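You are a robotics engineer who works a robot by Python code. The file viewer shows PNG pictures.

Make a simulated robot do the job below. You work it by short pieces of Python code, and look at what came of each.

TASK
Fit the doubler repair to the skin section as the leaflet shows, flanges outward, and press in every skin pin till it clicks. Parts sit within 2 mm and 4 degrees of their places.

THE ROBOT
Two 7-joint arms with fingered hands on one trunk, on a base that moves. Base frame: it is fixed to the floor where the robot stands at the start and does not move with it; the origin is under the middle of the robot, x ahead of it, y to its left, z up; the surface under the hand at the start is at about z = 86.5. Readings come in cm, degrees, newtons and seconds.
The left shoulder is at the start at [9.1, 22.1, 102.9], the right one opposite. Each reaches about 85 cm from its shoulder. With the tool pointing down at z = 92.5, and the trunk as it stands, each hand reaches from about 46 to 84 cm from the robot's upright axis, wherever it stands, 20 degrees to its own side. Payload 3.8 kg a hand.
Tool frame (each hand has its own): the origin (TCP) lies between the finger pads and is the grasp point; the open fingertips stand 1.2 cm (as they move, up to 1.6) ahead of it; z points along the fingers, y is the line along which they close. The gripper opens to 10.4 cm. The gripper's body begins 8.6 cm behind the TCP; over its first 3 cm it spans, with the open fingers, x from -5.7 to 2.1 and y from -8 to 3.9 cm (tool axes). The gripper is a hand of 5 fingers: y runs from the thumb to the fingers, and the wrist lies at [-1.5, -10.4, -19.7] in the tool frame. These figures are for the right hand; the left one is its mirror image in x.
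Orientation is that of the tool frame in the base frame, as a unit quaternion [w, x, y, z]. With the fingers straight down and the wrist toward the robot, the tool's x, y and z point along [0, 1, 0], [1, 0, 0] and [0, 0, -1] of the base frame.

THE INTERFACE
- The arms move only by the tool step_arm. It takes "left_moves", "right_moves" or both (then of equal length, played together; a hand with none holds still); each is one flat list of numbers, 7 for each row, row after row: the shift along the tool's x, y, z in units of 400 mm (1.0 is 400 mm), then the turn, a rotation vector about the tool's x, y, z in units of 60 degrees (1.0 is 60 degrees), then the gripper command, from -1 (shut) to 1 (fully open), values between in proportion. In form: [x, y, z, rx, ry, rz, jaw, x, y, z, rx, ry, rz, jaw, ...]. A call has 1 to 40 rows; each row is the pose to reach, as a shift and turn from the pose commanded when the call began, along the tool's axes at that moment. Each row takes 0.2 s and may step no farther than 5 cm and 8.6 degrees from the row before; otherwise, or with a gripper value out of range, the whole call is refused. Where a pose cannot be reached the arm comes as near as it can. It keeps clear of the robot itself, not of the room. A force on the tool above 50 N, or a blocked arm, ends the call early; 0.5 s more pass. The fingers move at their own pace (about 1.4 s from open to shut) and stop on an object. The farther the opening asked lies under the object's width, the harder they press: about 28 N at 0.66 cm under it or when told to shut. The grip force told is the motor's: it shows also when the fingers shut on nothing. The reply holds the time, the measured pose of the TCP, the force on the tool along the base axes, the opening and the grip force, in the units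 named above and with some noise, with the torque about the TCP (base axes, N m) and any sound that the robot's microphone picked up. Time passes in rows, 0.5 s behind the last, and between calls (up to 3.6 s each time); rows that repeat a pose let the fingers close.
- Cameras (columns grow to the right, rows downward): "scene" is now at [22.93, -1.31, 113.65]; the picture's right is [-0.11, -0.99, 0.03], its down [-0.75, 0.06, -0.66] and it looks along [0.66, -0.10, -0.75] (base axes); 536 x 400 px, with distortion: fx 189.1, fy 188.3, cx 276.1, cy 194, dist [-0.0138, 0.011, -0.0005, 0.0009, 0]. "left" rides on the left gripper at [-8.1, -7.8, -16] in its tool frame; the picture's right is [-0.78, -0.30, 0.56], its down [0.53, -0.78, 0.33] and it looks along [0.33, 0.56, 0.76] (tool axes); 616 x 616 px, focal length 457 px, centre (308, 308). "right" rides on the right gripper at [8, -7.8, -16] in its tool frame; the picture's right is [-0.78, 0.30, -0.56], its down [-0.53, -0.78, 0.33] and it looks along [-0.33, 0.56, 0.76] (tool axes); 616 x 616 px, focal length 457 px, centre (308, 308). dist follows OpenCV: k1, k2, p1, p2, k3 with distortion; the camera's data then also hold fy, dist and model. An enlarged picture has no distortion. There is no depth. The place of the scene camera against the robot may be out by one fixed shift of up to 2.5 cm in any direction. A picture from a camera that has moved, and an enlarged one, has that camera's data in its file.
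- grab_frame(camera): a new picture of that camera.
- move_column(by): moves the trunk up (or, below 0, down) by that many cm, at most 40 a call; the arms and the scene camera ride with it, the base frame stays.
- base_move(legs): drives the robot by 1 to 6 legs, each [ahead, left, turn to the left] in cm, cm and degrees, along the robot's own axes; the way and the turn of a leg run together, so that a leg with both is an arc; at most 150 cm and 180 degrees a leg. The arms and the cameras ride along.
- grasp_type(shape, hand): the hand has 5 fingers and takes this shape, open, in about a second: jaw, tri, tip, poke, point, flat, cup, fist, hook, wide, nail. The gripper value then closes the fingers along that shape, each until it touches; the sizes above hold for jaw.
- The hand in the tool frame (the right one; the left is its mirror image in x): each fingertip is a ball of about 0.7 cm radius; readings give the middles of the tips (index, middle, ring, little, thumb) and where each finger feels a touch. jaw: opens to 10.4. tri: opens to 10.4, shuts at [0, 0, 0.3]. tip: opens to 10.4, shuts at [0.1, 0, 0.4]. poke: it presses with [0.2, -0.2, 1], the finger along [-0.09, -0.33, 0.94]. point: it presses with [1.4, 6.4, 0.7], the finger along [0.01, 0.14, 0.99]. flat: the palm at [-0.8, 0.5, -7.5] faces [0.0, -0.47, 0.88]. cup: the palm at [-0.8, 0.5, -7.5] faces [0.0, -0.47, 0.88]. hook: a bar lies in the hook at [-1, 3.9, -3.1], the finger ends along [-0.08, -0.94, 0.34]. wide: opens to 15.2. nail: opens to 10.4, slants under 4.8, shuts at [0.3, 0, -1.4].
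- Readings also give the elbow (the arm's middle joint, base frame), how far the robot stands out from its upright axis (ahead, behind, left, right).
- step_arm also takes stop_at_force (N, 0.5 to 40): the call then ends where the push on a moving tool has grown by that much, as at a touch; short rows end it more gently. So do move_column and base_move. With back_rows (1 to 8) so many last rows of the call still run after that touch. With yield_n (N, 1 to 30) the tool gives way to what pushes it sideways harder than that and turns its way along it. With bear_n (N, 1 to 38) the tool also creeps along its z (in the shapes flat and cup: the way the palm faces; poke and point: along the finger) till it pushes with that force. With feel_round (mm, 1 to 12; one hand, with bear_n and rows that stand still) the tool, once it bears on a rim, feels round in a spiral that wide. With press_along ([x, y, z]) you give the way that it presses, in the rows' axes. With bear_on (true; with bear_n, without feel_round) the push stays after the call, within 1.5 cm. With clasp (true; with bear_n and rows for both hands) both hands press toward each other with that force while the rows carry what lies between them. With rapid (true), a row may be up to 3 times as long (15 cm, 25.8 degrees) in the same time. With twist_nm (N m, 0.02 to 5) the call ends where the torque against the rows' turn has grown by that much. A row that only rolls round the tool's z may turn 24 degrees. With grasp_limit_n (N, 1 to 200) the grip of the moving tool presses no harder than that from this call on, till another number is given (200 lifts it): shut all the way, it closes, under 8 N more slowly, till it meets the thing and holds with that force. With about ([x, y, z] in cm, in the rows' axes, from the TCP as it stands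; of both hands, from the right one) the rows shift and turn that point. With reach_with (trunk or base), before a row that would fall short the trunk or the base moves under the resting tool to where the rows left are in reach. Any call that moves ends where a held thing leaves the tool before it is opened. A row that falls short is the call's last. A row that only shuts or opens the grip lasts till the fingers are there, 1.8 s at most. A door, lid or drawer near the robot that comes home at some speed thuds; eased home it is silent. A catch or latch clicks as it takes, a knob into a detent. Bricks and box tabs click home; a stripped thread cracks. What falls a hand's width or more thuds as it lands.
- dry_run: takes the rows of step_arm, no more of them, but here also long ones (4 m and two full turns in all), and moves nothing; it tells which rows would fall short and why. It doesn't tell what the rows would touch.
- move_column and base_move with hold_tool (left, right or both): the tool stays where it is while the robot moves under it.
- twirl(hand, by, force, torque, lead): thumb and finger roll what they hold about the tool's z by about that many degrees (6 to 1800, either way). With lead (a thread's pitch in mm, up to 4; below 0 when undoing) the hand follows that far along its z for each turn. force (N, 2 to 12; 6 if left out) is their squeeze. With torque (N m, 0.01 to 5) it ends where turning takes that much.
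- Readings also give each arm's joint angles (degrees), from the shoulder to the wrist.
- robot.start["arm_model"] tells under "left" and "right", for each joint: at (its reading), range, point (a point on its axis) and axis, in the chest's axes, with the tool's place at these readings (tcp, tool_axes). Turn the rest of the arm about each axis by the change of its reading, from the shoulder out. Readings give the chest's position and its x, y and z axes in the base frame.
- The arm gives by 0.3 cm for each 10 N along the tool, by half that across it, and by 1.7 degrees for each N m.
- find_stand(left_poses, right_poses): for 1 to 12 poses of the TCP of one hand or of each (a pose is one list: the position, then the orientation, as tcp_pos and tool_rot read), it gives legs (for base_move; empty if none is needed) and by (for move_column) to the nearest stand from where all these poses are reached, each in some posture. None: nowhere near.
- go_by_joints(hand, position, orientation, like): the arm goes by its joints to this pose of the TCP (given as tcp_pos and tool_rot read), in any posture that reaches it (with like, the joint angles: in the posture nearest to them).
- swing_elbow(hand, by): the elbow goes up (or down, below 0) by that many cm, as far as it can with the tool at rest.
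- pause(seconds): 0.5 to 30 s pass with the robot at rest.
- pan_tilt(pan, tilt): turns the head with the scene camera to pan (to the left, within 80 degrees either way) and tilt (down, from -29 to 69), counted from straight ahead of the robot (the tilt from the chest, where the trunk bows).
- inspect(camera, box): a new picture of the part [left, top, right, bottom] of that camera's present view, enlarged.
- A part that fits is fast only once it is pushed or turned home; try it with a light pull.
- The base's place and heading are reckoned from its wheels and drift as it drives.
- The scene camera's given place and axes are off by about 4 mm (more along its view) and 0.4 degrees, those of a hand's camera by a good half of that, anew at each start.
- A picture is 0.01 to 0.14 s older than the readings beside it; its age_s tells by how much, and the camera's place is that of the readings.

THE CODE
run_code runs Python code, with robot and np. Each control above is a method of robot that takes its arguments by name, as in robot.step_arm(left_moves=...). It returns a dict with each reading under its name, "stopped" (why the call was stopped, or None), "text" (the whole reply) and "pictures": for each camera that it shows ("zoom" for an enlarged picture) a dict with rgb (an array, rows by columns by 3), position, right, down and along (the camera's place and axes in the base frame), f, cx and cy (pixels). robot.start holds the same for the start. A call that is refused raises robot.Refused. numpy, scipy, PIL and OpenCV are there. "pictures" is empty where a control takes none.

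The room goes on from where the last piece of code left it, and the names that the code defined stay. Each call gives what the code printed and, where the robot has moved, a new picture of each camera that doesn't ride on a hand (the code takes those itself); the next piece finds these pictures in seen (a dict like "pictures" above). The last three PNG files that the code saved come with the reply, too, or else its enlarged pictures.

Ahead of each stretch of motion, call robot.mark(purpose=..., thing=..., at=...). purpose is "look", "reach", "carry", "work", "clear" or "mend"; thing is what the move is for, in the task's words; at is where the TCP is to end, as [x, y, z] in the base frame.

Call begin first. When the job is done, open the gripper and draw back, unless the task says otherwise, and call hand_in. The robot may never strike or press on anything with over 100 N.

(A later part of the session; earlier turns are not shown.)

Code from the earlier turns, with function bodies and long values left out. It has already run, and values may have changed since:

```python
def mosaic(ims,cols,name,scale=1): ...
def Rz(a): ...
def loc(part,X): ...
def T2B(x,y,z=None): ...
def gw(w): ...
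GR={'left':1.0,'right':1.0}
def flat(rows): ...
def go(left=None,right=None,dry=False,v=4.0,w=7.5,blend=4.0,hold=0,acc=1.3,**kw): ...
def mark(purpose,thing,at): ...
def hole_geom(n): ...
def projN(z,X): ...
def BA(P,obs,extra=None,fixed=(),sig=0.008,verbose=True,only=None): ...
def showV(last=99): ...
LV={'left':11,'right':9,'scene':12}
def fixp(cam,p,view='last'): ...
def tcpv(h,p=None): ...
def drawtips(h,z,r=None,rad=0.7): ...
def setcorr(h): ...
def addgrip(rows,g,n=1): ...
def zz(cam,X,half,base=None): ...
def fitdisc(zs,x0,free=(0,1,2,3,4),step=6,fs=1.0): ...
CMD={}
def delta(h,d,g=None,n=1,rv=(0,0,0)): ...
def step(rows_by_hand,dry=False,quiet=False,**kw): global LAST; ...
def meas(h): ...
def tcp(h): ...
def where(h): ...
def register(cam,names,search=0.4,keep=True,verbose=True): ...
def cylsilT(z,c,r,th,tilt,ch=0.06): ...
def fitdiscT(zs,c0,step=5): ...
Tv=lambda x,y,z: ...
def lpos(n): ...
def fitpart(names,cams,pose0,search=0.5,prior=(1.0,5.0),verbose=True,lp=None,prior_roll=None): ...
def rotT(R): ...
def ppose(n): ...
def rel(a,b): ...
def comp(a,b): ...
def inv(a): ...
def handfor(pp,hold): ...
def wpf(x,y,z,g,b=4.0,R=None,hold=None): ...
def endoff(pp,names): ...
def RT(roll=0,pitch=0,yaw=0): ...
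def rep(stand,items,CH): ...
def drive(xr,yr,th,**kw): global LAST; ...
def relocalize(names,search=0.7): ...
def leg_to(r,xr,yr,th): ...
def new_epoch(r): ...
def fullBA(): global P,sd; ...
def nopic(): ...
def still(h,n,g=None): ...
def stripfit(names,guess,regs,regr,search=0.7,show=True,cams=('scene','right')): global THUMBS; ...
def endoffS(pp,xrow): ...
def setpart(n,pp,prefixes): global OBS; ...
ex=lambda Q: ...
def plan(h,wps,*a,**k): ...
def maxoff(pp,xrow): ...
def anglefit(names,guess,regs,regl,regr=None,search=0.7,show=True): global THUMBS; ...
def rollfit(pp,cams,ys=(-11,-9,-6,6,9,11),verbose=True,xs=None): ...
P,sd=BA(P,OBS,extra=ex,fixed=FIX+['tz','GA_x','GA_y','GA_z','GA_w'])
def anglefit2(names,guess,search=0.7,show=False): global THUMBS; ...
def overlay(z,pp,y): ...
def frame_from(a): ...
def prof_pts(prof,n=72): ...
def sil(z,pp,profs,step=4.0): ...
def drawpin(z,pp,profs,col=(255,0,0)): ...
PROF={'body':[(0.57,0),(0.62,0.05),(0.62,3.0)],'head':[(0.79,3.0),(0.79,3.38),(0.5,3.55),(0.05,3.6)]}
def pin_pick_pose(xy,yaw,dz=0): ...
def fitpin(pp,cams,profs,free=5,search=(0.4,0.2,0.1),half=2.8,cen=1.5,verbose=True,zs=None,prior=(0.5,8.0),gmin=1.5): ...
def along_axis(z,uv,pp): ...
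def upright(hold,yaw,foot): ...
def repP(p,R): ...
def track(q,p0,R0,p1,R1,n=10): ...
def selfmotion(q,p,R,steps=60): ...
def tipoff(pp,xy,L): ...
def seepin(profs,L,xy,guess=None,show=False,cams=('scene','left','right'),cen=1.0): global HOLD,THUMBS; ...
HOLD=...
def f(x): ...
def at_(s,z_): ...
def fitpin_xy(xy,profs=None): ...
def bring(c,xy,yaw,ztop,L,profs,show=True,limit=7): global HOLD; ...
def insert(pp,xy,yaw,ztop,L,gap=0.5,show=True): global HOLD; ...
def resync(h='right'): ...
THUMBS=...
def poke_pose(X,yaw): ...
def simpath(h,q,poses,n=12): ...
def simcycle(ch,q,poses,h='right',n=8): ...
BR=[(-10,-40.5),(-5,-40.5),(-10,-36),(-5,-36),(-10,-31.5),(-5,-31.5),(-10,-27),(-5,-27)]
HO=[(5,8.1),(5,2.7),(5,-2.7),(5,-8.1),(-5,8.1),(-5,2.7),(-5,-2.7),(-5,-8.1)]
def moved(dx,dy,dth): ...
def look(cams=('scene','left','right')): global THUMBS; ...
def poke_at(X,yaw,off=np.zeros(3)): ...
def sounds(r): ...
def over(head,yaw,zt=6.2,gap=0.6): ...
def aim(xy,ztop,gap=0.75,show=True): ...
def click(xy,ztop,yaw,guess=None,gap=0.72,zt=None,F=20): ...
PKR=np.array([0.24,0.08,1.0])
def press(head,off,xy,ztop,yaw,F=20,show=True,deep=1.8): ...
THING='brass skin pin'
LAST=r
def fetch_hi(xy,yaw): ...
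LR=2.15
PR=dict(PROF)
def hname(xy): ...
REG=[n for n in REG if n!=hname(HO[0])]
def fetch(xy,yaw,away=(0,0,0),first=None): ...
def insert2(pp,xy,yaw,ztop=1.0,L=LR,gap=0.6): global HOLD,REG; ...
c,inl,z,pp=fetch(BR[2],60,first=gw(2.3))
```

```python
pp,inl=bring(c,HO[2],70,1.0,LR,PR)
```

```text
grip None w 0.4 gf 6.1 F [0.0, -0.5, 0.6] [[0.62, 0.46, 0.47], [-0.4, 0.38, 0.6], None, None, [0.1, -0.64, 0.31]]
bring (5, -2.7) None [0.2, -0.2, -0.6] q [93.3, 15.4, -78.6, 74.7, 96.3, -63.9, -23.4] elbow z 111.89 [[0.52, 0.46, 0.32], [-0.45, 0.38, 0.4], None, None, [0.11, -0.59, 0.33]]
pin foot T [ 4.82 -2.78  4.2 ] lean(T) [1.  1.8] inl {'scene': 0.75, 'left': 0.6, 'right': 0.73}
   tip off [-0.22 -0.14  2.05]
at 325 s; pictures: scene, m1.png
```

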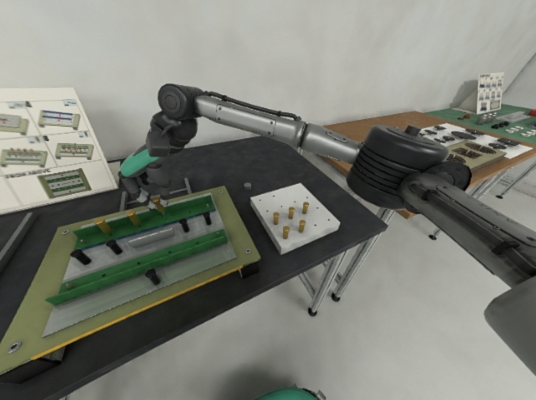

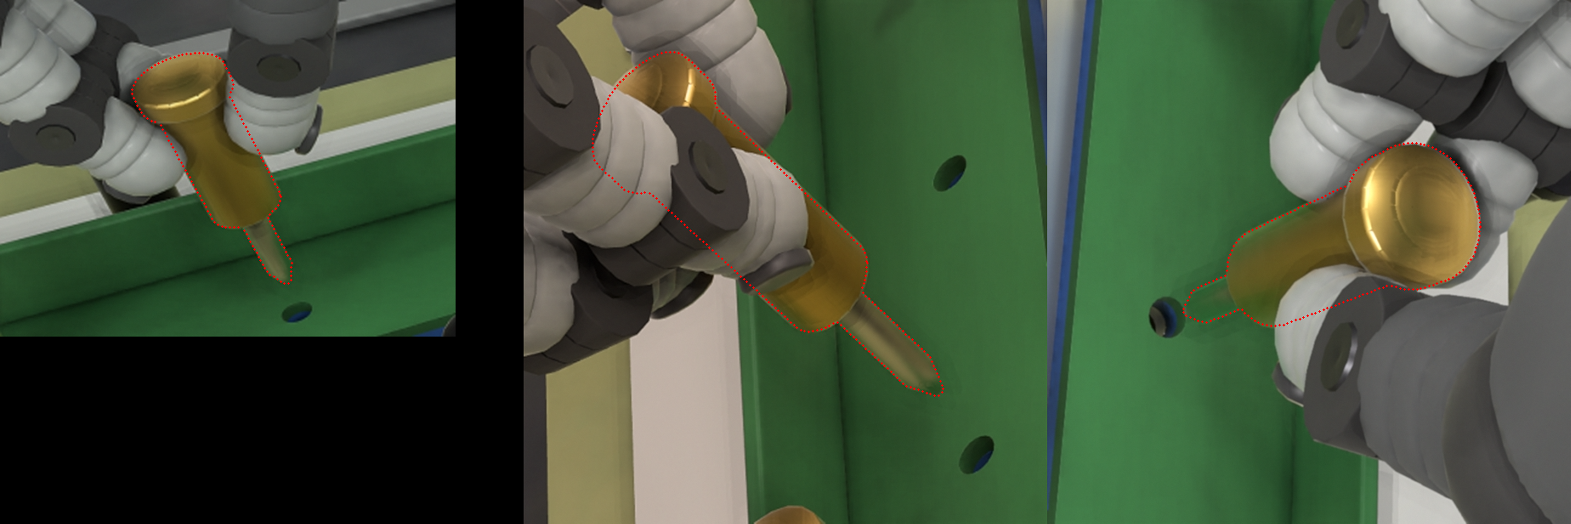

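```python
pp,inl=insert2(pp,HO[2],70)
```

```text
insert stopped in row 8 (right hand): the force on the to [0.0, -0.1, -2.9] [[0.68, 0.58, 0.4], [-0.46, 0.41, 0.37], None, None, [0.09, -0.66, 0.28]] []
   scene 5 [ 0.03  0.01 -0.02 -0.01  0.01  0.01]   left 5 [ 0.16 -0.28 -0.16  0.06  0.04  0.04]   right 4 [-0.01 -0.02  0.06  0.05 -0.04  0.06]
pin foot T [ 5.03 -2.72  2.08] lean(T) [ 2.1 -1.2] inl {'scene': 0.6, 'left': 0.61, 'right': 0.72}
at 327 s; pictures: scene, m1.png
```

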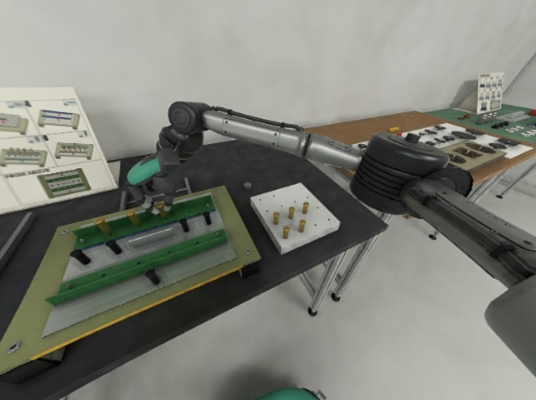

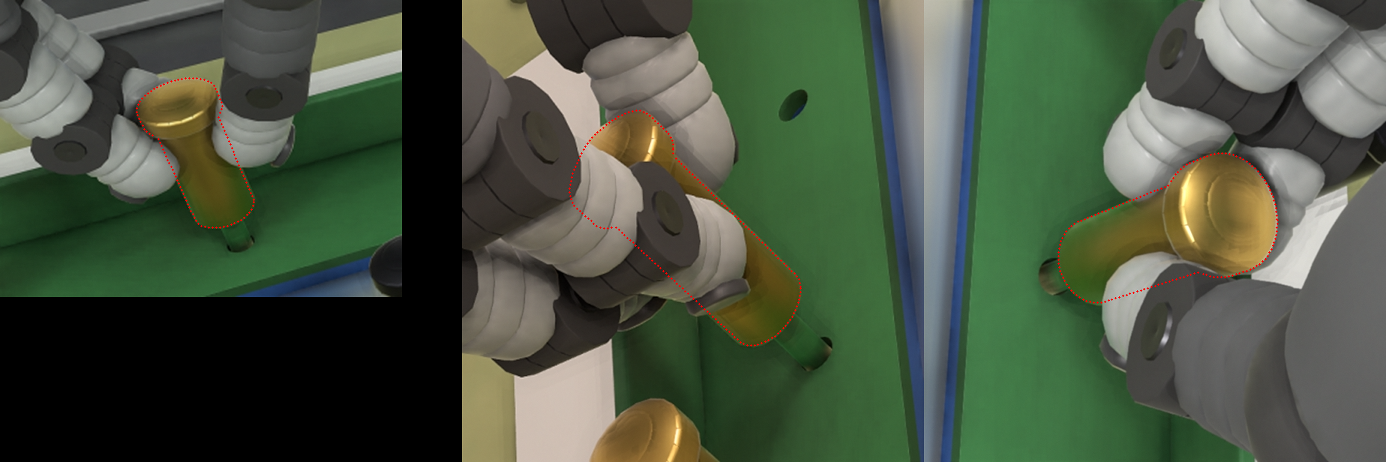

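```python
c,inl,z,pp=fetch(BR[3],60,first=gw(2.3))
assert inl>0.7 and np.linalg.norm(c[:2])<0.5
pp,inl=bring(c,HO[3],68,1.0,LR,PR)
```

```text
fetch (-5, -36) None [0.3, -0.8, 0.3] q [81.2, 70.7, -75.3, 100.3, 110.5, -62.0, -47.6] elbow z 111.3 None []
   pin in tool [0.   0.24 0.34] inl 0.9
grip None w 0.57 gf 6.9 F [0.9, 1.1, 0.8] [[0.63, 0.53, 0.45], [-0.51, 0.4, 0.58], None, None, [0.05, -0.56, 0.05]]
bring (5, -8.1) None [-0.4, 0.3, -0.2] q [92.5, 23.7, -77.6, 79.8, 97.5, -64.5, -24.7] elbow z 111.94 [[0.61, 0.54, 0.42], [-0.47, 0.43, 0.42], None, None, [0.03, -0.69, 0.26]]
pin foot T [ 4.8  -8.15  4.18] lean(T) [-0.2 -0.3] inl {'scene': 0.65, 'left': 0.64, 'right': 0.73}
   tip off [-0.19 -0.04  2.03]
at 337 s; pictures: scene, m1.png
```

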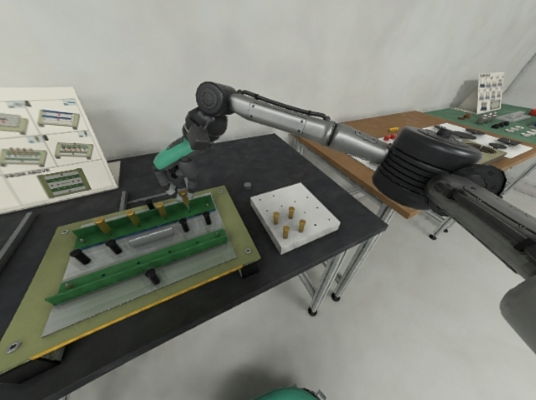

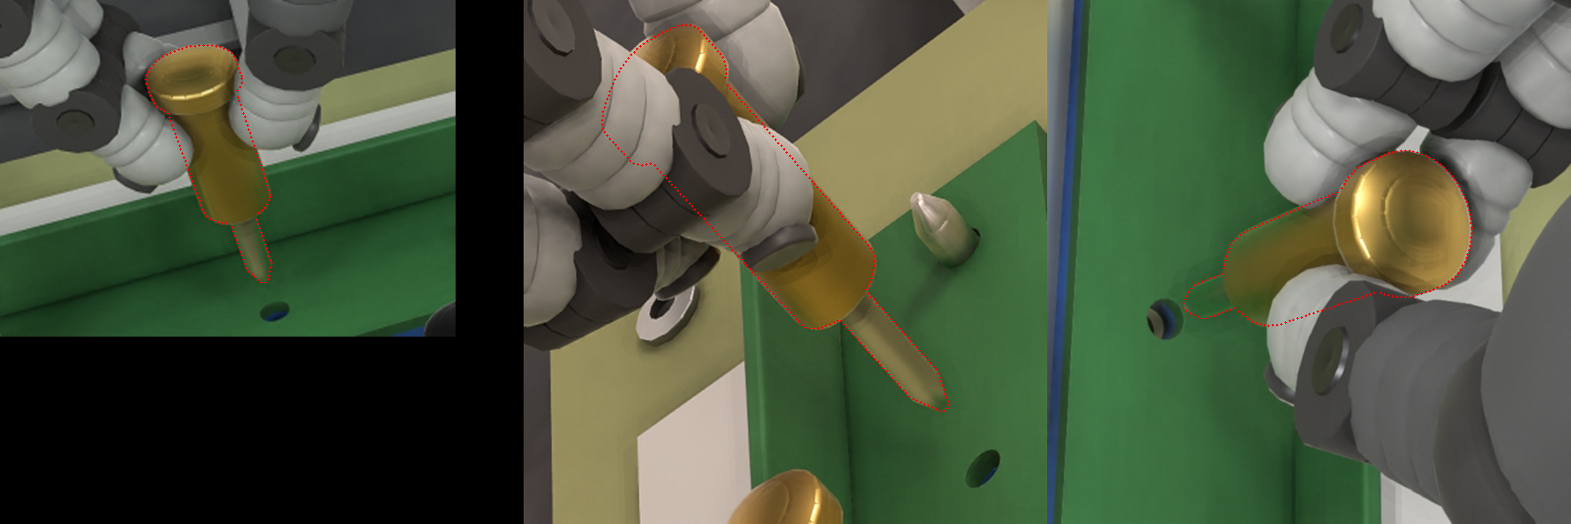

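```python
pp,inl=insert2(pp,(4.98,-8.11),68)
```

```text
insert stopped in row 7 (right hand): the force on the to [-1.0, -0.4, -2.3] [[0.59, 0.44, 0.39], [-0.49, 0.36, 0.49], None, None, [0.11, -0.56, 0.23]] []
   scene 4 [ 0.02  0.   -0.02  0.    0.01  0.01]   left 4 [ 0.1  -0.28 -0.04 -0.06  0.01  0.07]   right 4 [-0.    0.08  0.01 -0.03  0.01  0.02]
pin foot T [ 4.99 -8.1   2.08] lean(T) [ 0.7 -0.4] inl {'scene': 0.64, 'left': 0.51, 'right': 0.7}
at 339 s; pictures: scene, m1.png
```

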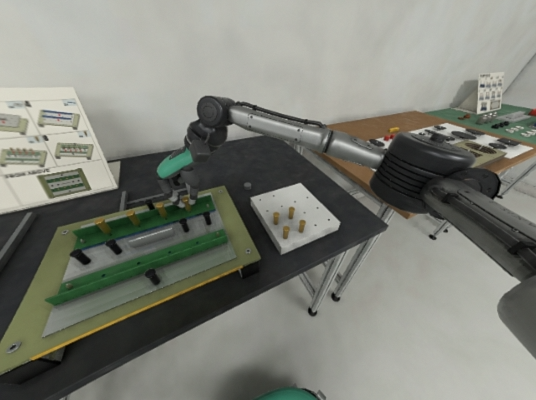

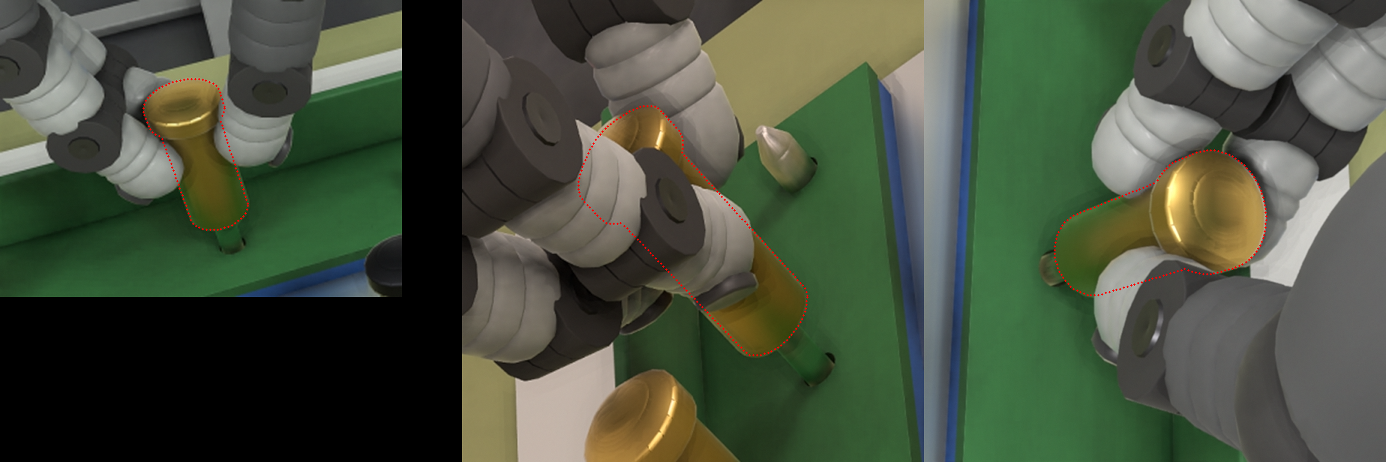

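```python
def to_poke():
    global LAST
    p,R=CMD['right']; top=p+[0,0,3.7]
    GR['right']=gw(2.3); rows=plan('right',[(top,R,gw(2.4))],v=2.5,acc=1.3)
    rows=np.vstack([np.r_[0,0,0,0,0,0,gw(2.3)],rows])
    mark('reach',THING,top)
    r=step({'right':rows},quiet=True); print(r['stopped'],r['right_contact_force'])
    r=robot.grasp_type(shape='poke',hand='right'); LAST=r; GR['right']=1.0; print(r['right_contact_force'],r['right_fingertips'],loc('S',meas('right')[0]),loc('S',CMD['right'][0]))
to_poke()
head,off=aim(HO[3],1.0,gap=1.08); print(off)
```

```text
None [-0.3, -0.2, -0.2]
[0.1, 0.4, 0.7] [[0.25, 0.31, 0.41], [-0.9, -0.43, -4.14], [-2.55, -0.67, -5.0], [-3.78, -0.86, -5.61], [1.0, 0.11, -3.89]] [ 5.12 -8.22  8.58] [ 5.11 -8.17  8.47]
   scene 4 [ 0.01  0.01 -0.    0.    0.    0.  ]   left 4 [ 0.07 -0.27 -0.02 -0.04  0.02  0.06]   right 4 [ 0.02 -0.08  0.03 -0.05  0.02  0.02]
pin foot T [ 4.99 -8.13  2.09] lean(T) [-0.1 -0.5] inl {'scene': 0.63, 'left': 0.65, 'right': 0.63}
head [ 4.99 -8.16  5.69] ball by cam [ 4.93 -7.86  8.17] ball by cmd [ 5.   -7.79  8.06] ['scene', 'left', 'right']
[-0.06 -0.08  0.  ]
at 343 s; pictures: scene, m1.png
```

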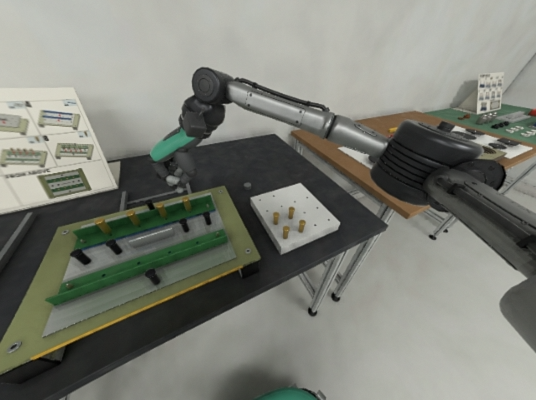

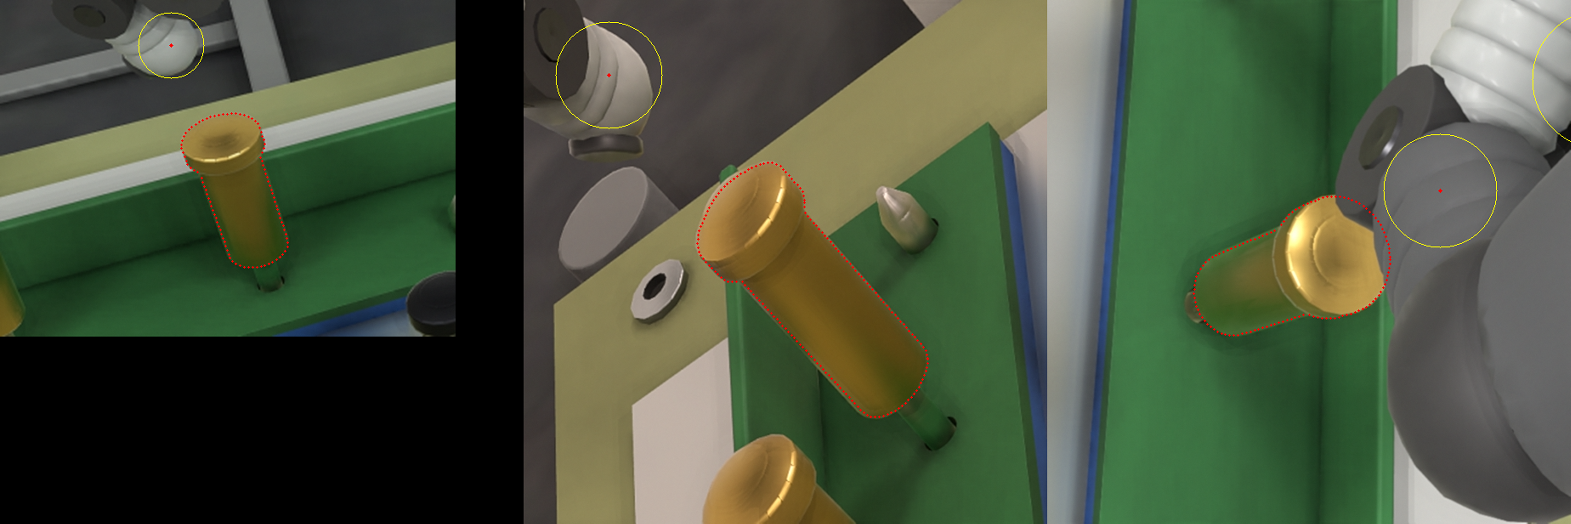

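```python
r,pp=press(head,off,(4.98,-8.11),1.0,68,F=22)
```

```text
press (4.98, -8.11) 16 stopped in row 16 (right hand): the force on the tool change [0.7, 0.2, 1.0] tip [0.25, 0.31, 0.41] ['heard: snap']
   scene 4 [ 0.03 -0.   -0.02  0.01  0.02  0.01]   left 4 [ 0.2  -0.18 -0.03 -0.05 -0.01  0.12]   right 3 [-0.02 -0.08 -0.06 -0.01 -0.04 -0.05]
pin foot T [ 5.   -8.11  0.98] lean(T) [0.5 0.2] inl {'scene': 0.56, 'left': 0.55, 'right': 0.63}
at 347 s; pictures: scene, m1.png
```

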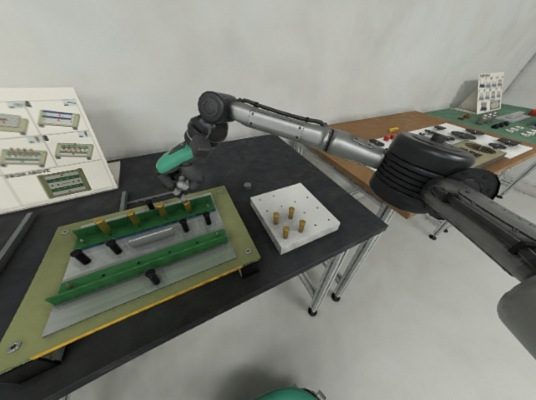

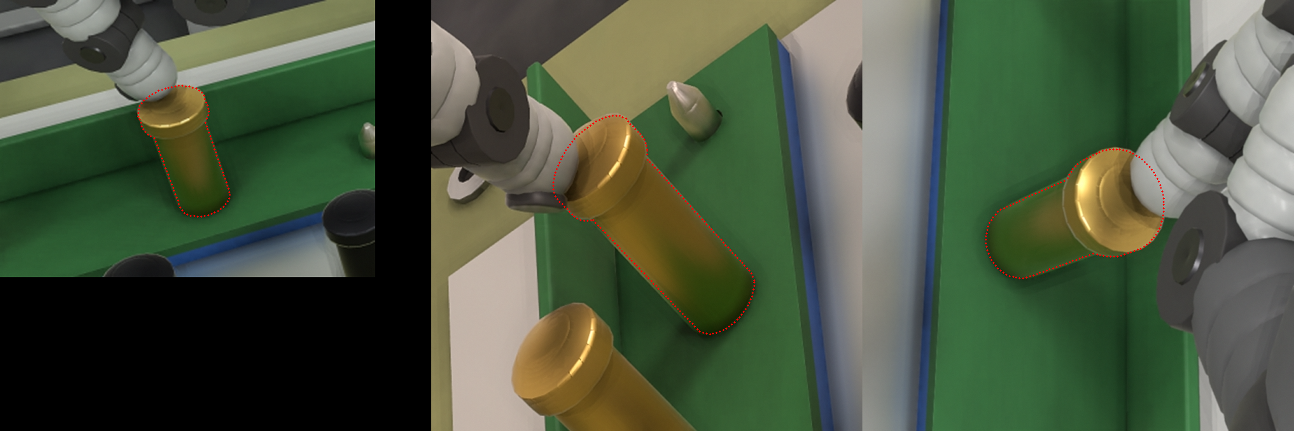

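```python
def click(xy,ztop,yaw,gap=1.08,F=22):
    global PKR
    over(T2B(*xy,ztop+gap+3.6),yaw,zt=ztop+gap+4.7,gap=0.8)
    assert np.linalg.norm(LAST['right_contact_force'])<2.5
    head,off=aim(xy,ztop,gap=gap,show=False)
    PKR=0.6*(np.array(LAST['right_fingertips'][0])+[0,0.12,0.68])+0.4*np.array([0.24,0.08,1.0])
    assert np.linalg.norm(head-T2B(*xy,ztop+gap+3.6))<0.6
    return press(head,off,xy,ztop,yaw,F=F)
r,pp=click((4.99,-2.71),1.0,68)
```

```text
over None [-0.2, -0.5, 0.5] tip [0.12, -0.01, 0.24] q [94.6, 15.4, -79.1, 74.7, 96.6, -63.8, -21.1] []
   scene 4 [ 0.01  0.01 -0.01 -0.   -0.    0.  ]   left 4 [ 0.18 -0.19 -0.07 -0.08 -0.    0.1 ]   right 3 [-0.03 -0.05  0.14  0.06 -0.04 -0.05]
pin foot T [ 5.01 -2.73  2.15] lean(T) [ 1.3 -0.7] inl {'scene': 0.63, 'left': 0.72, 'right': 0.58}
head [ 5.09 -2.78  5.75] ball by cam [ 4.93 -2.84  7.23] ball by cmd [ 5.07 -2.84  7.24] ['scene', 'left', 'right']
press (4.99, -2.71) 15 stopped in row 15 (right hand): the force on the tool change [0.3, 0.5, 2.9] tip [0.18, 0.54, 0.38] ['heard: snap']
   scene 4 [ 0.05  0.01 -0.04  0.01  0.02  0.01]   left 4 [ 0.25 -0.21 -0.08 -0.12 -0.01  0.12]   right 3 [0.1  0.01 0.12 0.03 0.04 0.01]
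pin foot T [ 5.02 -2.7   0.98] lean(T) [1.  0.2] inl {'scene': 0.46, 'left': 0.58, 'right': 0.59}
at 352 s; pictures: scene, m1.png
```

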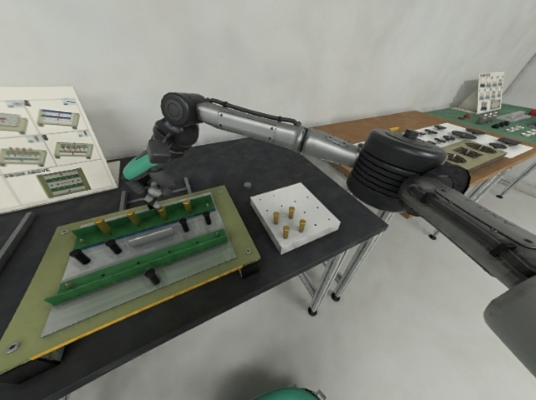

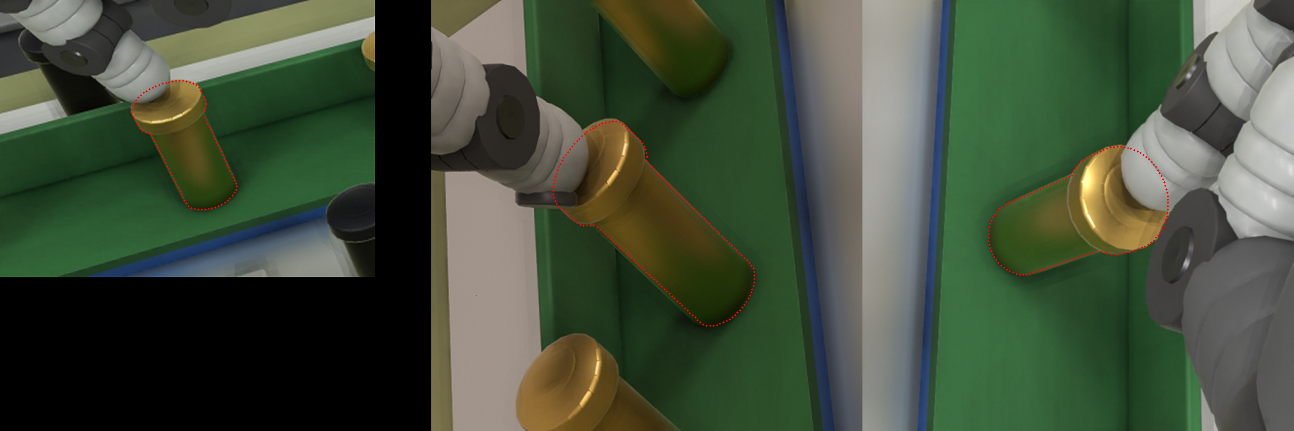

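```python
r,pp=click((4.99,2.69),1.0,68)
```

```text
over None [-0.5, 0.6, 0.2] tip [0.17, 0.01, 0.33] q [94.5, 6.7, -78.7, 68.8, 93.1, -63.9, -18.1] []
   scene 4 [ 0.01  0.01 -0.01  0.   -0.    0.01]   left 4 [ 0.18 -0.19 -0.05 -0.09 -0.01  0.1 ]   right 2 [-0.03  0.09  0.01  0.03  0.    0.02]
pin foot T [5.02 2.73 2.1 ] lean(T) [0.7 0.7] inl {'scene': 0.76, 'left': 0.6}
head [5.06 2.77 5.7 ] ball by cam [4.93 2.47 6.88] ball by cmd [4.96 2.61 7.1 ] ['scene', 'left']
press (4.99, 2.69) 13 stopped in row 12 (right hand): the force on the tool change [0.2, -1.8, 6.0] tip [0.15, 0.34, 0.4] ['heard: snap']
   scene 4 [ 0.05  0.02 -0.04  0.01  0.01  0.01]   left 4 [ 0.25 -0.09 -0.04 -0.08 -0.04  0.09]   right 2 [0.04 0.13 0.06 0.06 0.02 0.  ]
pin foot T [5.01 2.73 0.95] lean(T) [1.1 0.5] inl {'scene': 0.54, 'left': 0.57}
at 356 s; pictures: scene, m1.png
```

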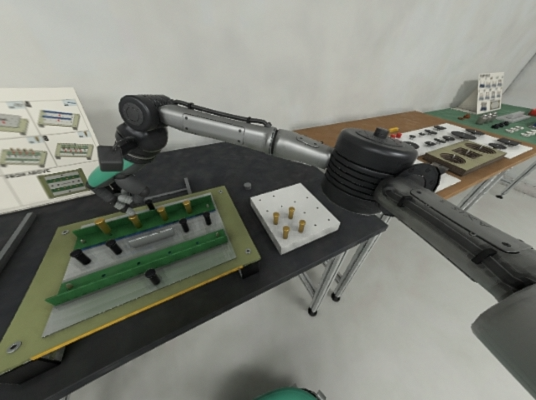

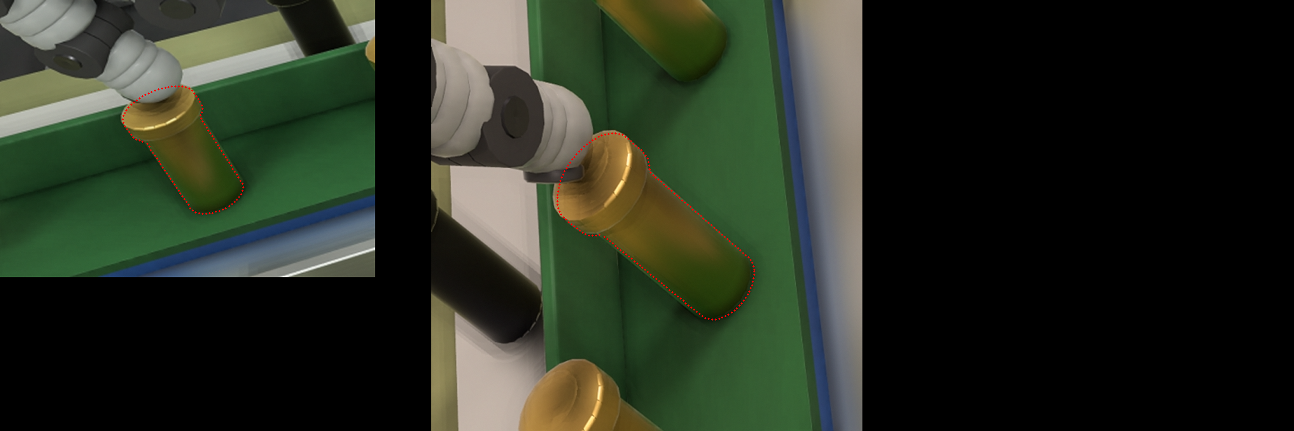

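```python
r,pp=click((4.99,8.09),1.0,68)
```

```text
over None [-0.4, -0.3, 1.0] tip [0.23, 0.04, 0.23] q [97.6, -2.6, -82.9, 60.4, 95.7, -60.7, -16.9] []
   scene 4 [0.   0.   0.   0.   0.   0.01]   left 4 [ 0.14 -0.17 -0.03 -0.03  0.03  0.16]   right 1 [-0.01  0.11  0.02  0.04  0.01  0.02]
pin foot T [5.04 8.11 2.09] lean(T) [ 0.8 -0.5] inl {'scene': 0.86, 'left': 0.64}
head [5.09 8.07 5.69] ball by cam [4.88 7.98 6.86] ball by cmd [4.93 8.04 7.26] ['scene', 'left']
press (4.99, 8.09) 14 stopped in row 12 (right hand): the force on the tool change [0.4, 0.9, 3.0] tip [0.23, 0.04, 0.23] ['heard: snap']
   scene 4 [ 0.05  0.01 -0.03  0.01  0.01  0.01]   left 4 [ 0.29 -0.18 -0.05 -0.08 -0.02  0.15]   right 1 [-0.07 -0.    0.    0.   -0.02  0.01]
pin foot T [5.01 8.14 0.96] lean(T) [0.7 0.1] inl {'scene': 0.64, 'left': 0.53}
at 361 s; pictures: scene, m1.png
```

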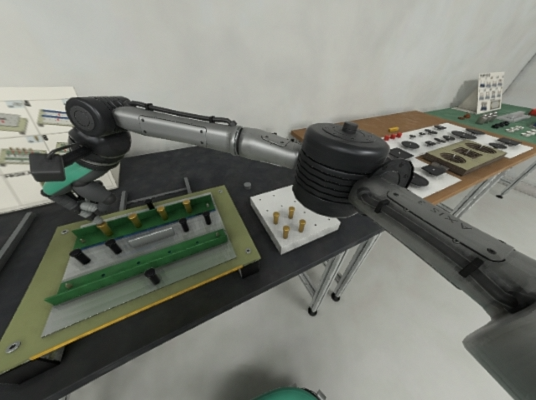

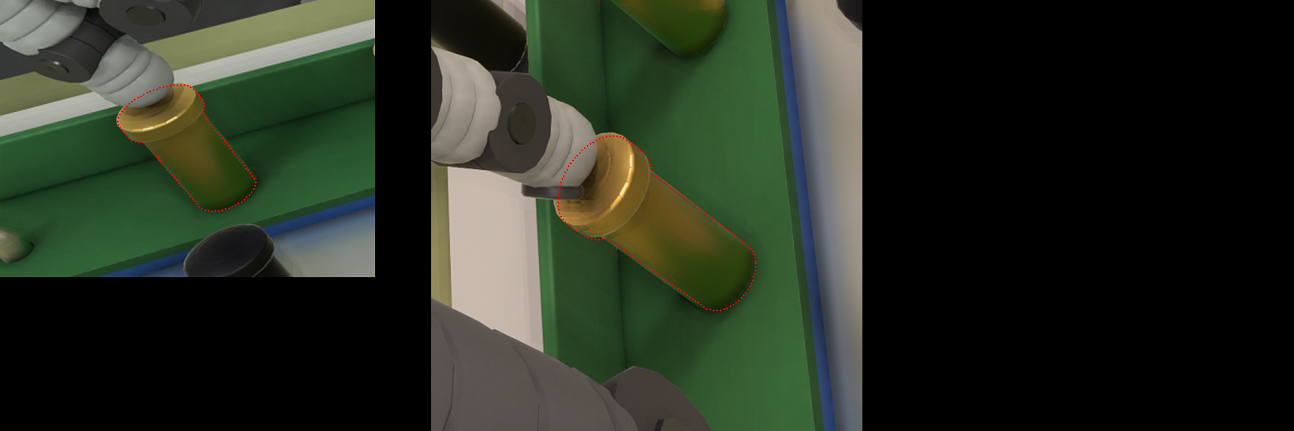

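```python
p,R=CMD['right']; top=np.r_[(p+Tv(-0.5,-1.5,0))[:2],P['S_z']+9.0]
mark('reach',THING,pin_pick_pose(BR[4],60)[0])
r=go(right=[(top,R,1)],v=2.5,quiet=True); print(r['stopped'],r['right_contact_force'])
r=robot.grasp_type(shape='tri',hand='right'); LAST=r; GR['right']=1.0; print(r['right_contact_force'],loc('S',meas('right')[0]),loc('S',CMD['right'][0]))
c,inl,z,pp=fetch_hi(BR[4],60)
mosaic([drawpin(z,pp,PROF)],1,'m1.png',0.6)
```

```text
None [0.4, 0.2, -0.1]
[0.2, 0.7, -0.3] [4.6  6.34 8.92] [4.75 6.5  9.  ]
19 [9.0, 8.9, 8.7, 8.5, 8.3, 8.1, 7.9, 7.7, 7.5, 7.3, 7.1, 6.9, 6.7, 6.2, 4.0, 2.2, 1.1, 0.6, 0.6]
fetch (-10, -31.5) None [-0.5, 0.4, 0.1] w 2.35 q [85.3, 77.4, -80.9, 116.3, 106.5, -56.9, -37.4] elbow z 112.17 None
   pin in tool [0.06 0.45 0.57] inl 0.95
at 368 s; pictures: scene, m1.png
```

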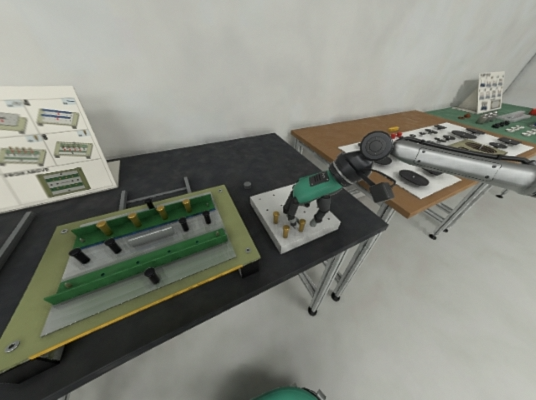

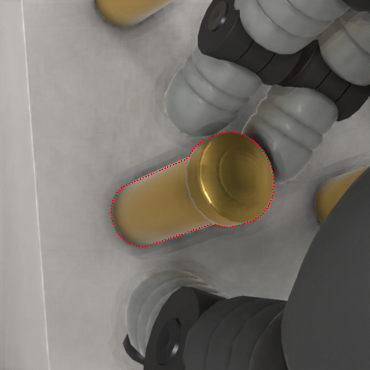

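```python
def seepin(profs,L,xy,guess=None,show=False,cams=('scene','left','right'),cen=1.0):
    global THUMBS,HOLD
    good=[]
    for c in cams:
        ob=register(c,REG,keep=False,verbose=False,search=0.55)
        print('  ',c,len(ob),np.array([P['V%d_%d'%(LV[c],k)] for k in range(6)]).round(2),end='')
        if len(ob)>=1 or c=='scene': good.append(c)
    print(); THUMBS=[]
    pp,zs,inl=fitpin(guess or comp(CMD['right'],HOLD),good,profs,half=3.2,cen=cen)
    print('   tip off',tipoff(pp,xy,L).round(2))
    if show: mosaic([drawpin(z,pp,profs) for z in zs],3,'m1.png',0.85)
    return pp,inl
def bring(c,xy,yaw,ztop,L,profs,show=True,limit=7):
    """close on the pin, draw it out and hover over the hole xy (surface height ztop)"""
    global HOLD
    p,R=CMD['right']; d=R@np.array([c[0],c[1]-0.15,np.clip(c[2]-0.33,0,0.25)])
    rows=addgrip(delta('right',d,n=1),-1,2) if np.linalg.norm(d)>0.12 else still('right',2,-1)
    r=step({'right':rows},quiet=True,grasp_limit_n=limit); t=r.get('right_touch')
    print('grip',r['stopped'],'w',r['right_gripper_width'],'gf',r['right_gripper_force'],'F',r['right_contact_force'],t)
    assert t and t[0] and t[1] and t[4]
    p,R=CMD['right']; HOLD=(np.array([0,0.13,2.7]),R.T)
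    hp,hR=upright(HOLD,yaw,T2B(xy[0],xy[1],ztop+L+0.75)); zt=P['S_z']+5.6+L+2.7
    wr=[(p+[0,0,L+0.5],R,-1,0),(np.r_[p[:2],zt-1.0],R,-1,2.2),(np.r_[hp[:2],zt],hR,-1,2.2),(hp,hR,-1)]
    rows=plan('right',wr,v=3.8,acc=0.9); rows=np.vstack([rows,rows[-1:]])
    d=robot.dry_run(right_moves=flat(rows)); assert d['text'].startswith('every row'),d['text']
    mark('carry',THING,hp)
    r=step({'right':rows},quiet=True); print('bring',xy,r['stopped'],r['right_contact_force'],'q',r['right_joint angles'],'elbow z',r['right_elbow'][2],r.get('right_touch'),sounds(r))
    assert not r['stopped']
    return seepin(profs,L,xy,show=show)
HO[4:]=[(-4.99,8.09),(-4.99,2.69),(-4.99,-2.71),(-4.99,-8.11)]
pp,inl=bring(c,HO[4],68,1.0,LR,PR)
```

```text
grip None w 0.4 gf 7.1 F [1.3, 1.2, 1.0] [[0.62, 0.39, 0.46], [-0.5, 0.42, 0.54], None, None, [0.1, -0.6, 0.15]]
bring (-4.99, 8.09) None [-0.3, 0.1, -0.1] q [96.7, 9.6, -84.8, 92.2, 85.1, -58.7, 5.8] elbow z 113.42 [[0.57, 0.34, 0.47], [-0.53, 0.42, 0.41], None, None, [0.0, -0.55, 0.32]] []
   scene 4 [ 0.01 -0.    0.    0.01  0.    0.01]   left 4 [ 0.23 -0.22 -0.01 -0.03 -0.02  0.13]   right 2 [-0.05  0.03  0.21  0.04  0.   -0.04]
pin foot T [-5.16  7.76  3.93] lean(T) [2.3 0.3] inl {'scene': 0.62, 'left': 0.44, 'right': 0.75}
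   tip off [-0.26 -0.34  1.78]
at 374 s; pictures: scene, m1.png
```

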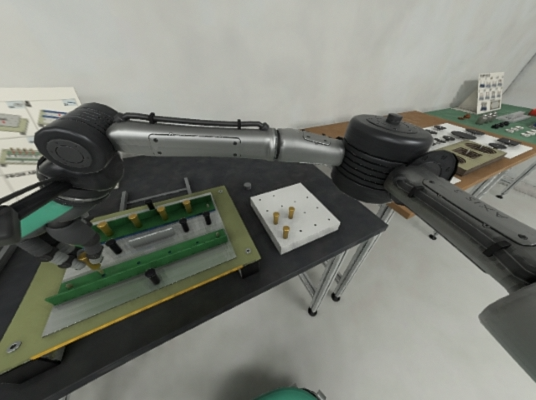

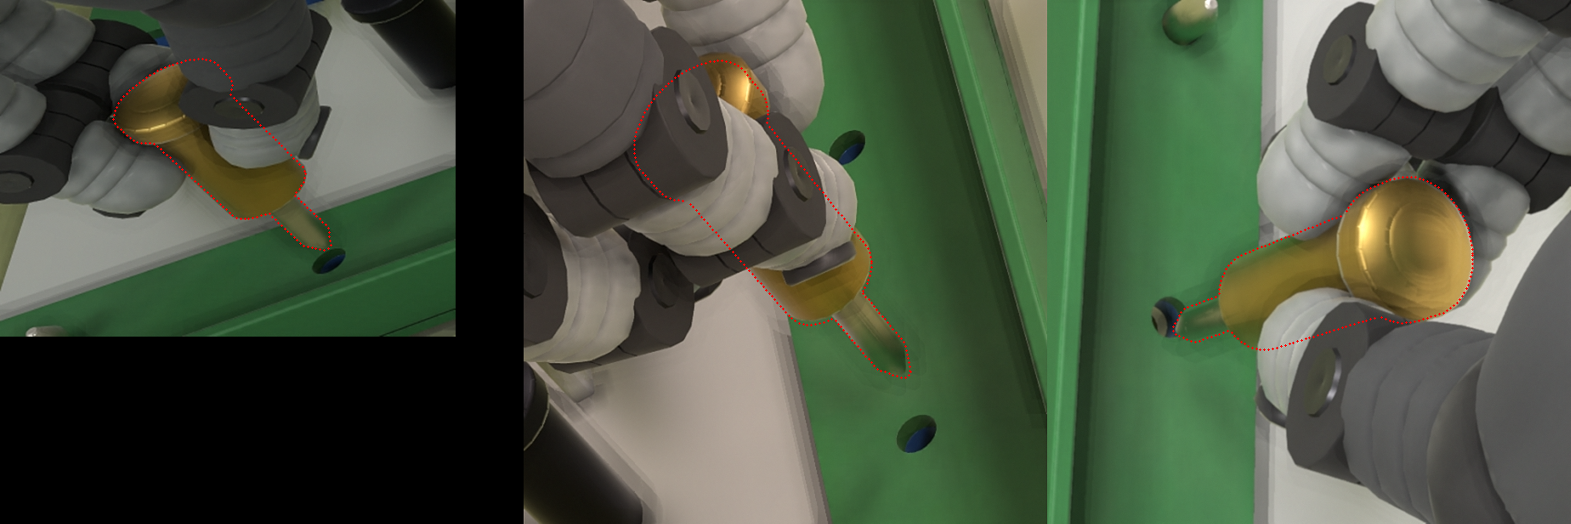

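```python
pp,inl=insert2(pp,HO[4],68)
```

```text
insert stopped in row 7 (right hand): the force on the to [-0.4, 0.2, -2.2] [[0.6, 0.46, 0.43], [-0.51, 0.39, 0.47], None, None, [0.02, -0.54, 0.18]] []
   scene 3 [ 0.02  0.01 -0.    0.01 -0.    0.01]   left 0 [0. 0. 0. 0. 0. 0.]   right 1 [-0.06 -0.01 -0.04 -0.   -0.03  0.01]
pin foot T [-5.04  8.08  2.17] lean(T) [ 0.8 -0.7] inl {'scene': 0.7, 'left': 0.28, 'right': 0.75}
at 376 s; pictures: scene, m1.png
```

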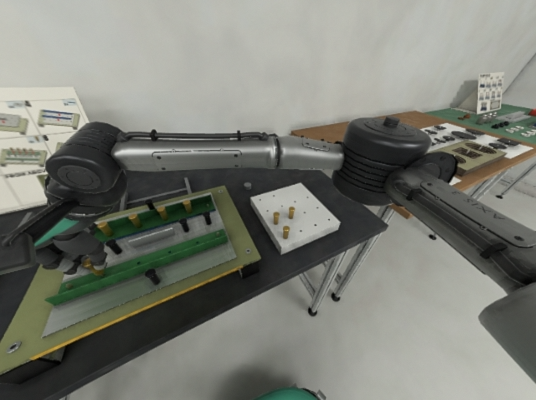

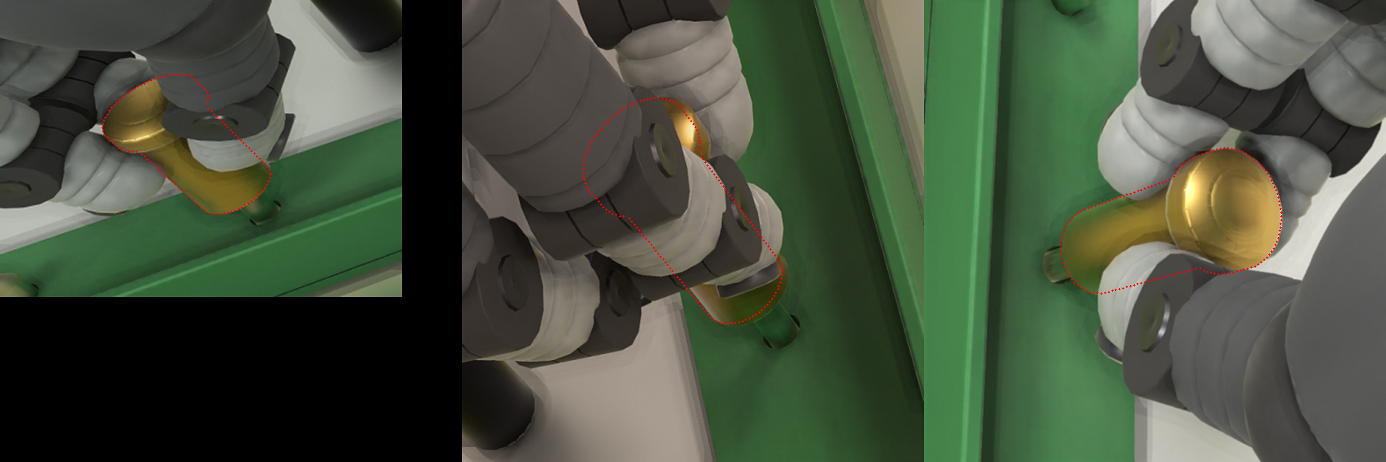

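```python
c,inl,z,pp=fetch(BR[5],60,first=gw(2.3))
assert inl>0.7 and np.linalg.norm(c[:2])<0.55
pp,inl=bring(c,HO[5],68,1.0,LR,PR)
```

```text
fetch (-5, -31.5) None [0.3, -1.1, -0.5] q [82.1, 68.0, -76.9, 105.2, 106.0, -59.2, -39.2] elbow z 110.74 None []
   pin in tool [-0.15  0.3   0.36] inl 0.94
grip None w 0.53 gf 5.1 F [0.3, 0.9, 0.2] [[0.51, 0.42, 0.5], [-0.52, 0.49, 0.44], None, None, [-0.11, -0.62, 0.18]]
bring (-4.99, 2.69) None [-1.6, 0.5, 0.0] q [96.5, 19.3, -84.4, 99.4, 87.1, -58.4, 3.1] elbow z 113.52 [[0.46, 0.4, 0.36], [-0.55, 0.48, 0.3], None, None, [-0.08, -0.5, 0.33]] []
   scene 3 [ 0.01  0.01 -0.    0.   -0.    0.01]   left 2 [ 0.11 -0.14 -0.03 -0.09 -0.02  0.03]   right 2 [ 0.03 -0.07  0.07 -0.03  0.02  0.01]
pin foot T [-5.1   2.57  4.06] lean(T) [1.9 0.3] inl {'scene': 0.63, 'left': 0.58, 'right': 0.55}
   tip off [-0.18 -0.13  1.91]
at 387 s; pictures: scene, m1.png
```

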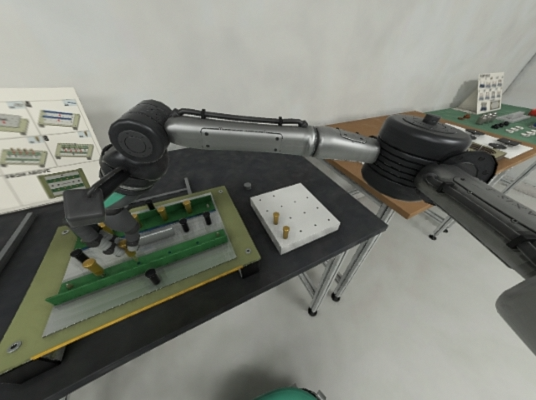

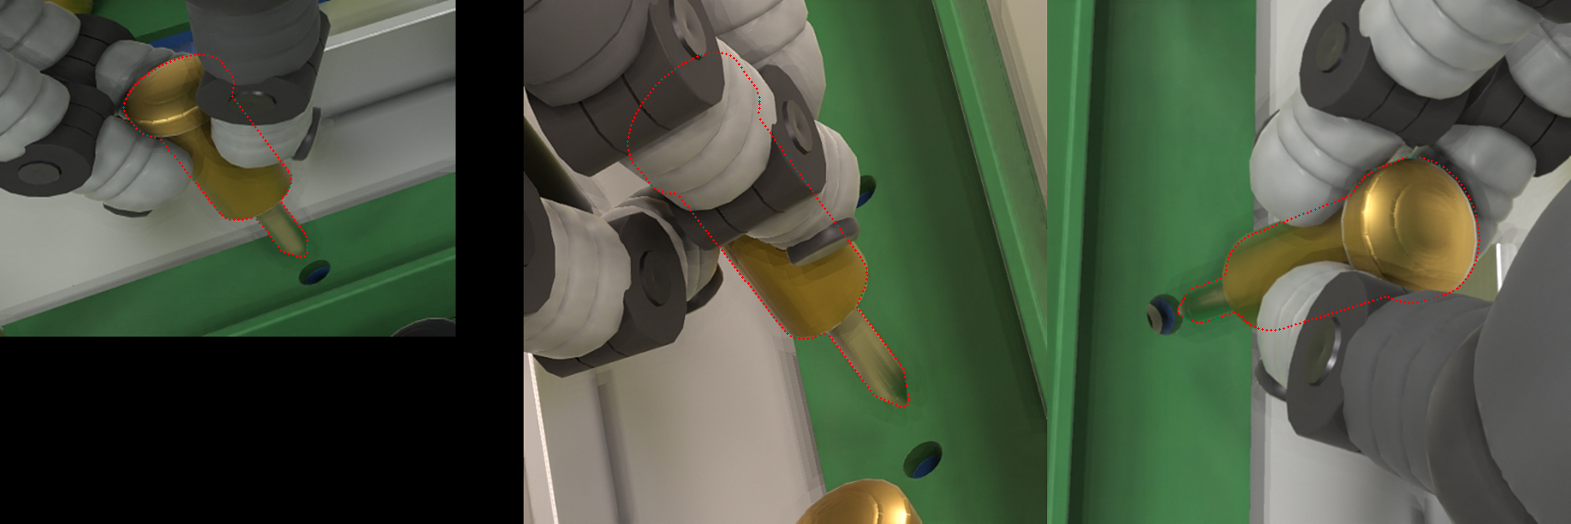

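```python
pp,inl=insert2(pp,HO[5],68)
```

```text
insert stopped in row 7 (right hand): the force on the to [-0.3, 0.1, -3.7] [[0.5, 0.41, 0.45], [-0.58, 0.55, 0.33], None, None, [-0.1, -0.49, 0.36]] []
   scene 2 [ 0.01  0.01  0.    0.   -0.01  0.  ]   left 0 [0. 0. 0. 0. 0. 0.]   right 1 [-0.02  0.01 -0.01  0.01 -0.01  0.  ]
pin foot T [-5.05  2.7   2.2 ] lean(T) [ 1.8 -0. ] inl {'scene': 0.59, 'left': 0.35, 'right': 0.55}
at 389 s; pictures: scene, m1.png
```

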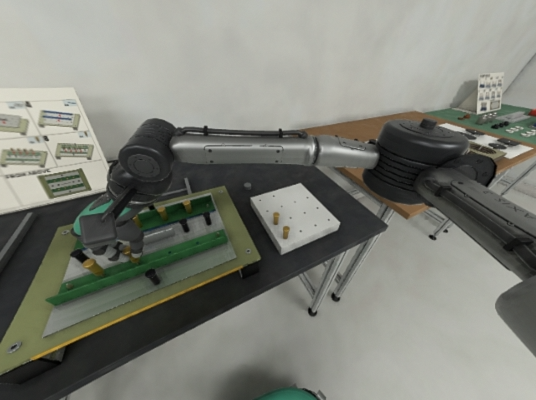

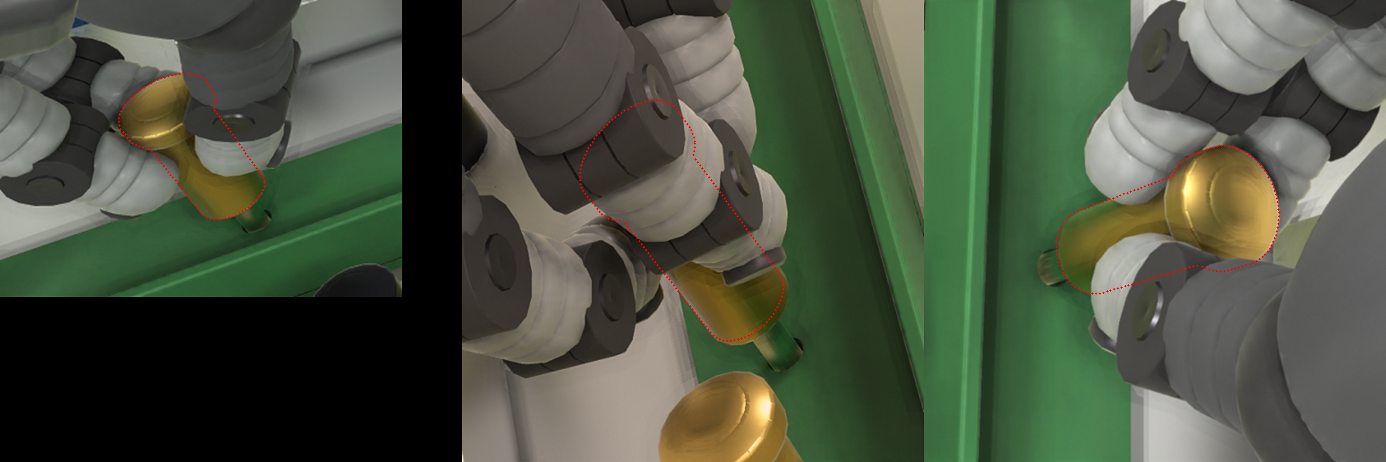

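```python
c,inl,z,pp=fetch(BR[6],60,first=gw(2.3))
assert inl>0.7 and np.linalg.norm(c[:2])<0.55
pp,inl=bring(c,HO[6],68,1.0,LR,PR)
```

```text
fetch (-10, -27) None [-0.7, -1.2, -0.7] q [84.3, 72.4, -81.5, 119.1, 100.8, -54.3, -29.1] elbow z 111.9 None []
   pin in tool [0.12 0.28 0.33] inl 0.92
grip None w 0.46 gf 5.6 F [0.1, 0.7, 0.3] [[0.59, 0.51, 0.38], [-0.52, 0.5, 0.37], None, None, [0.0, -0.62, 0.24]]
bring (-4.99, -2.71) None [0.1, 0.6, -0.3] q [96.2, 28.8, -84.0, 104.0, 91.1, -58.1, -3.0] elbow z 113.31 [[0.55, 0.47, 0.4], [-0.65, 0.53, 0.45], None, None, [-0.05, -0.54, 0.36]] []
   scene 2 [ 0.01  0.01  0.    0.   -0.01  0.  ]   left 2 [ 0.09 -0.07 -0.01 -0.08 -0.02  0.01]   right 2 [ 0.04  0.05  0.09  0.02  0.03 -0.01]
pin foot T [-4.99 -2.94  4.12] lean(T) [1.  1.7] inl {'scene': 0.71, 'left': 0.6, 'right': 0.65}
   tip off [-0.03 -0.29  1.97]
at 398 s; pictures: scene, m1.png
```

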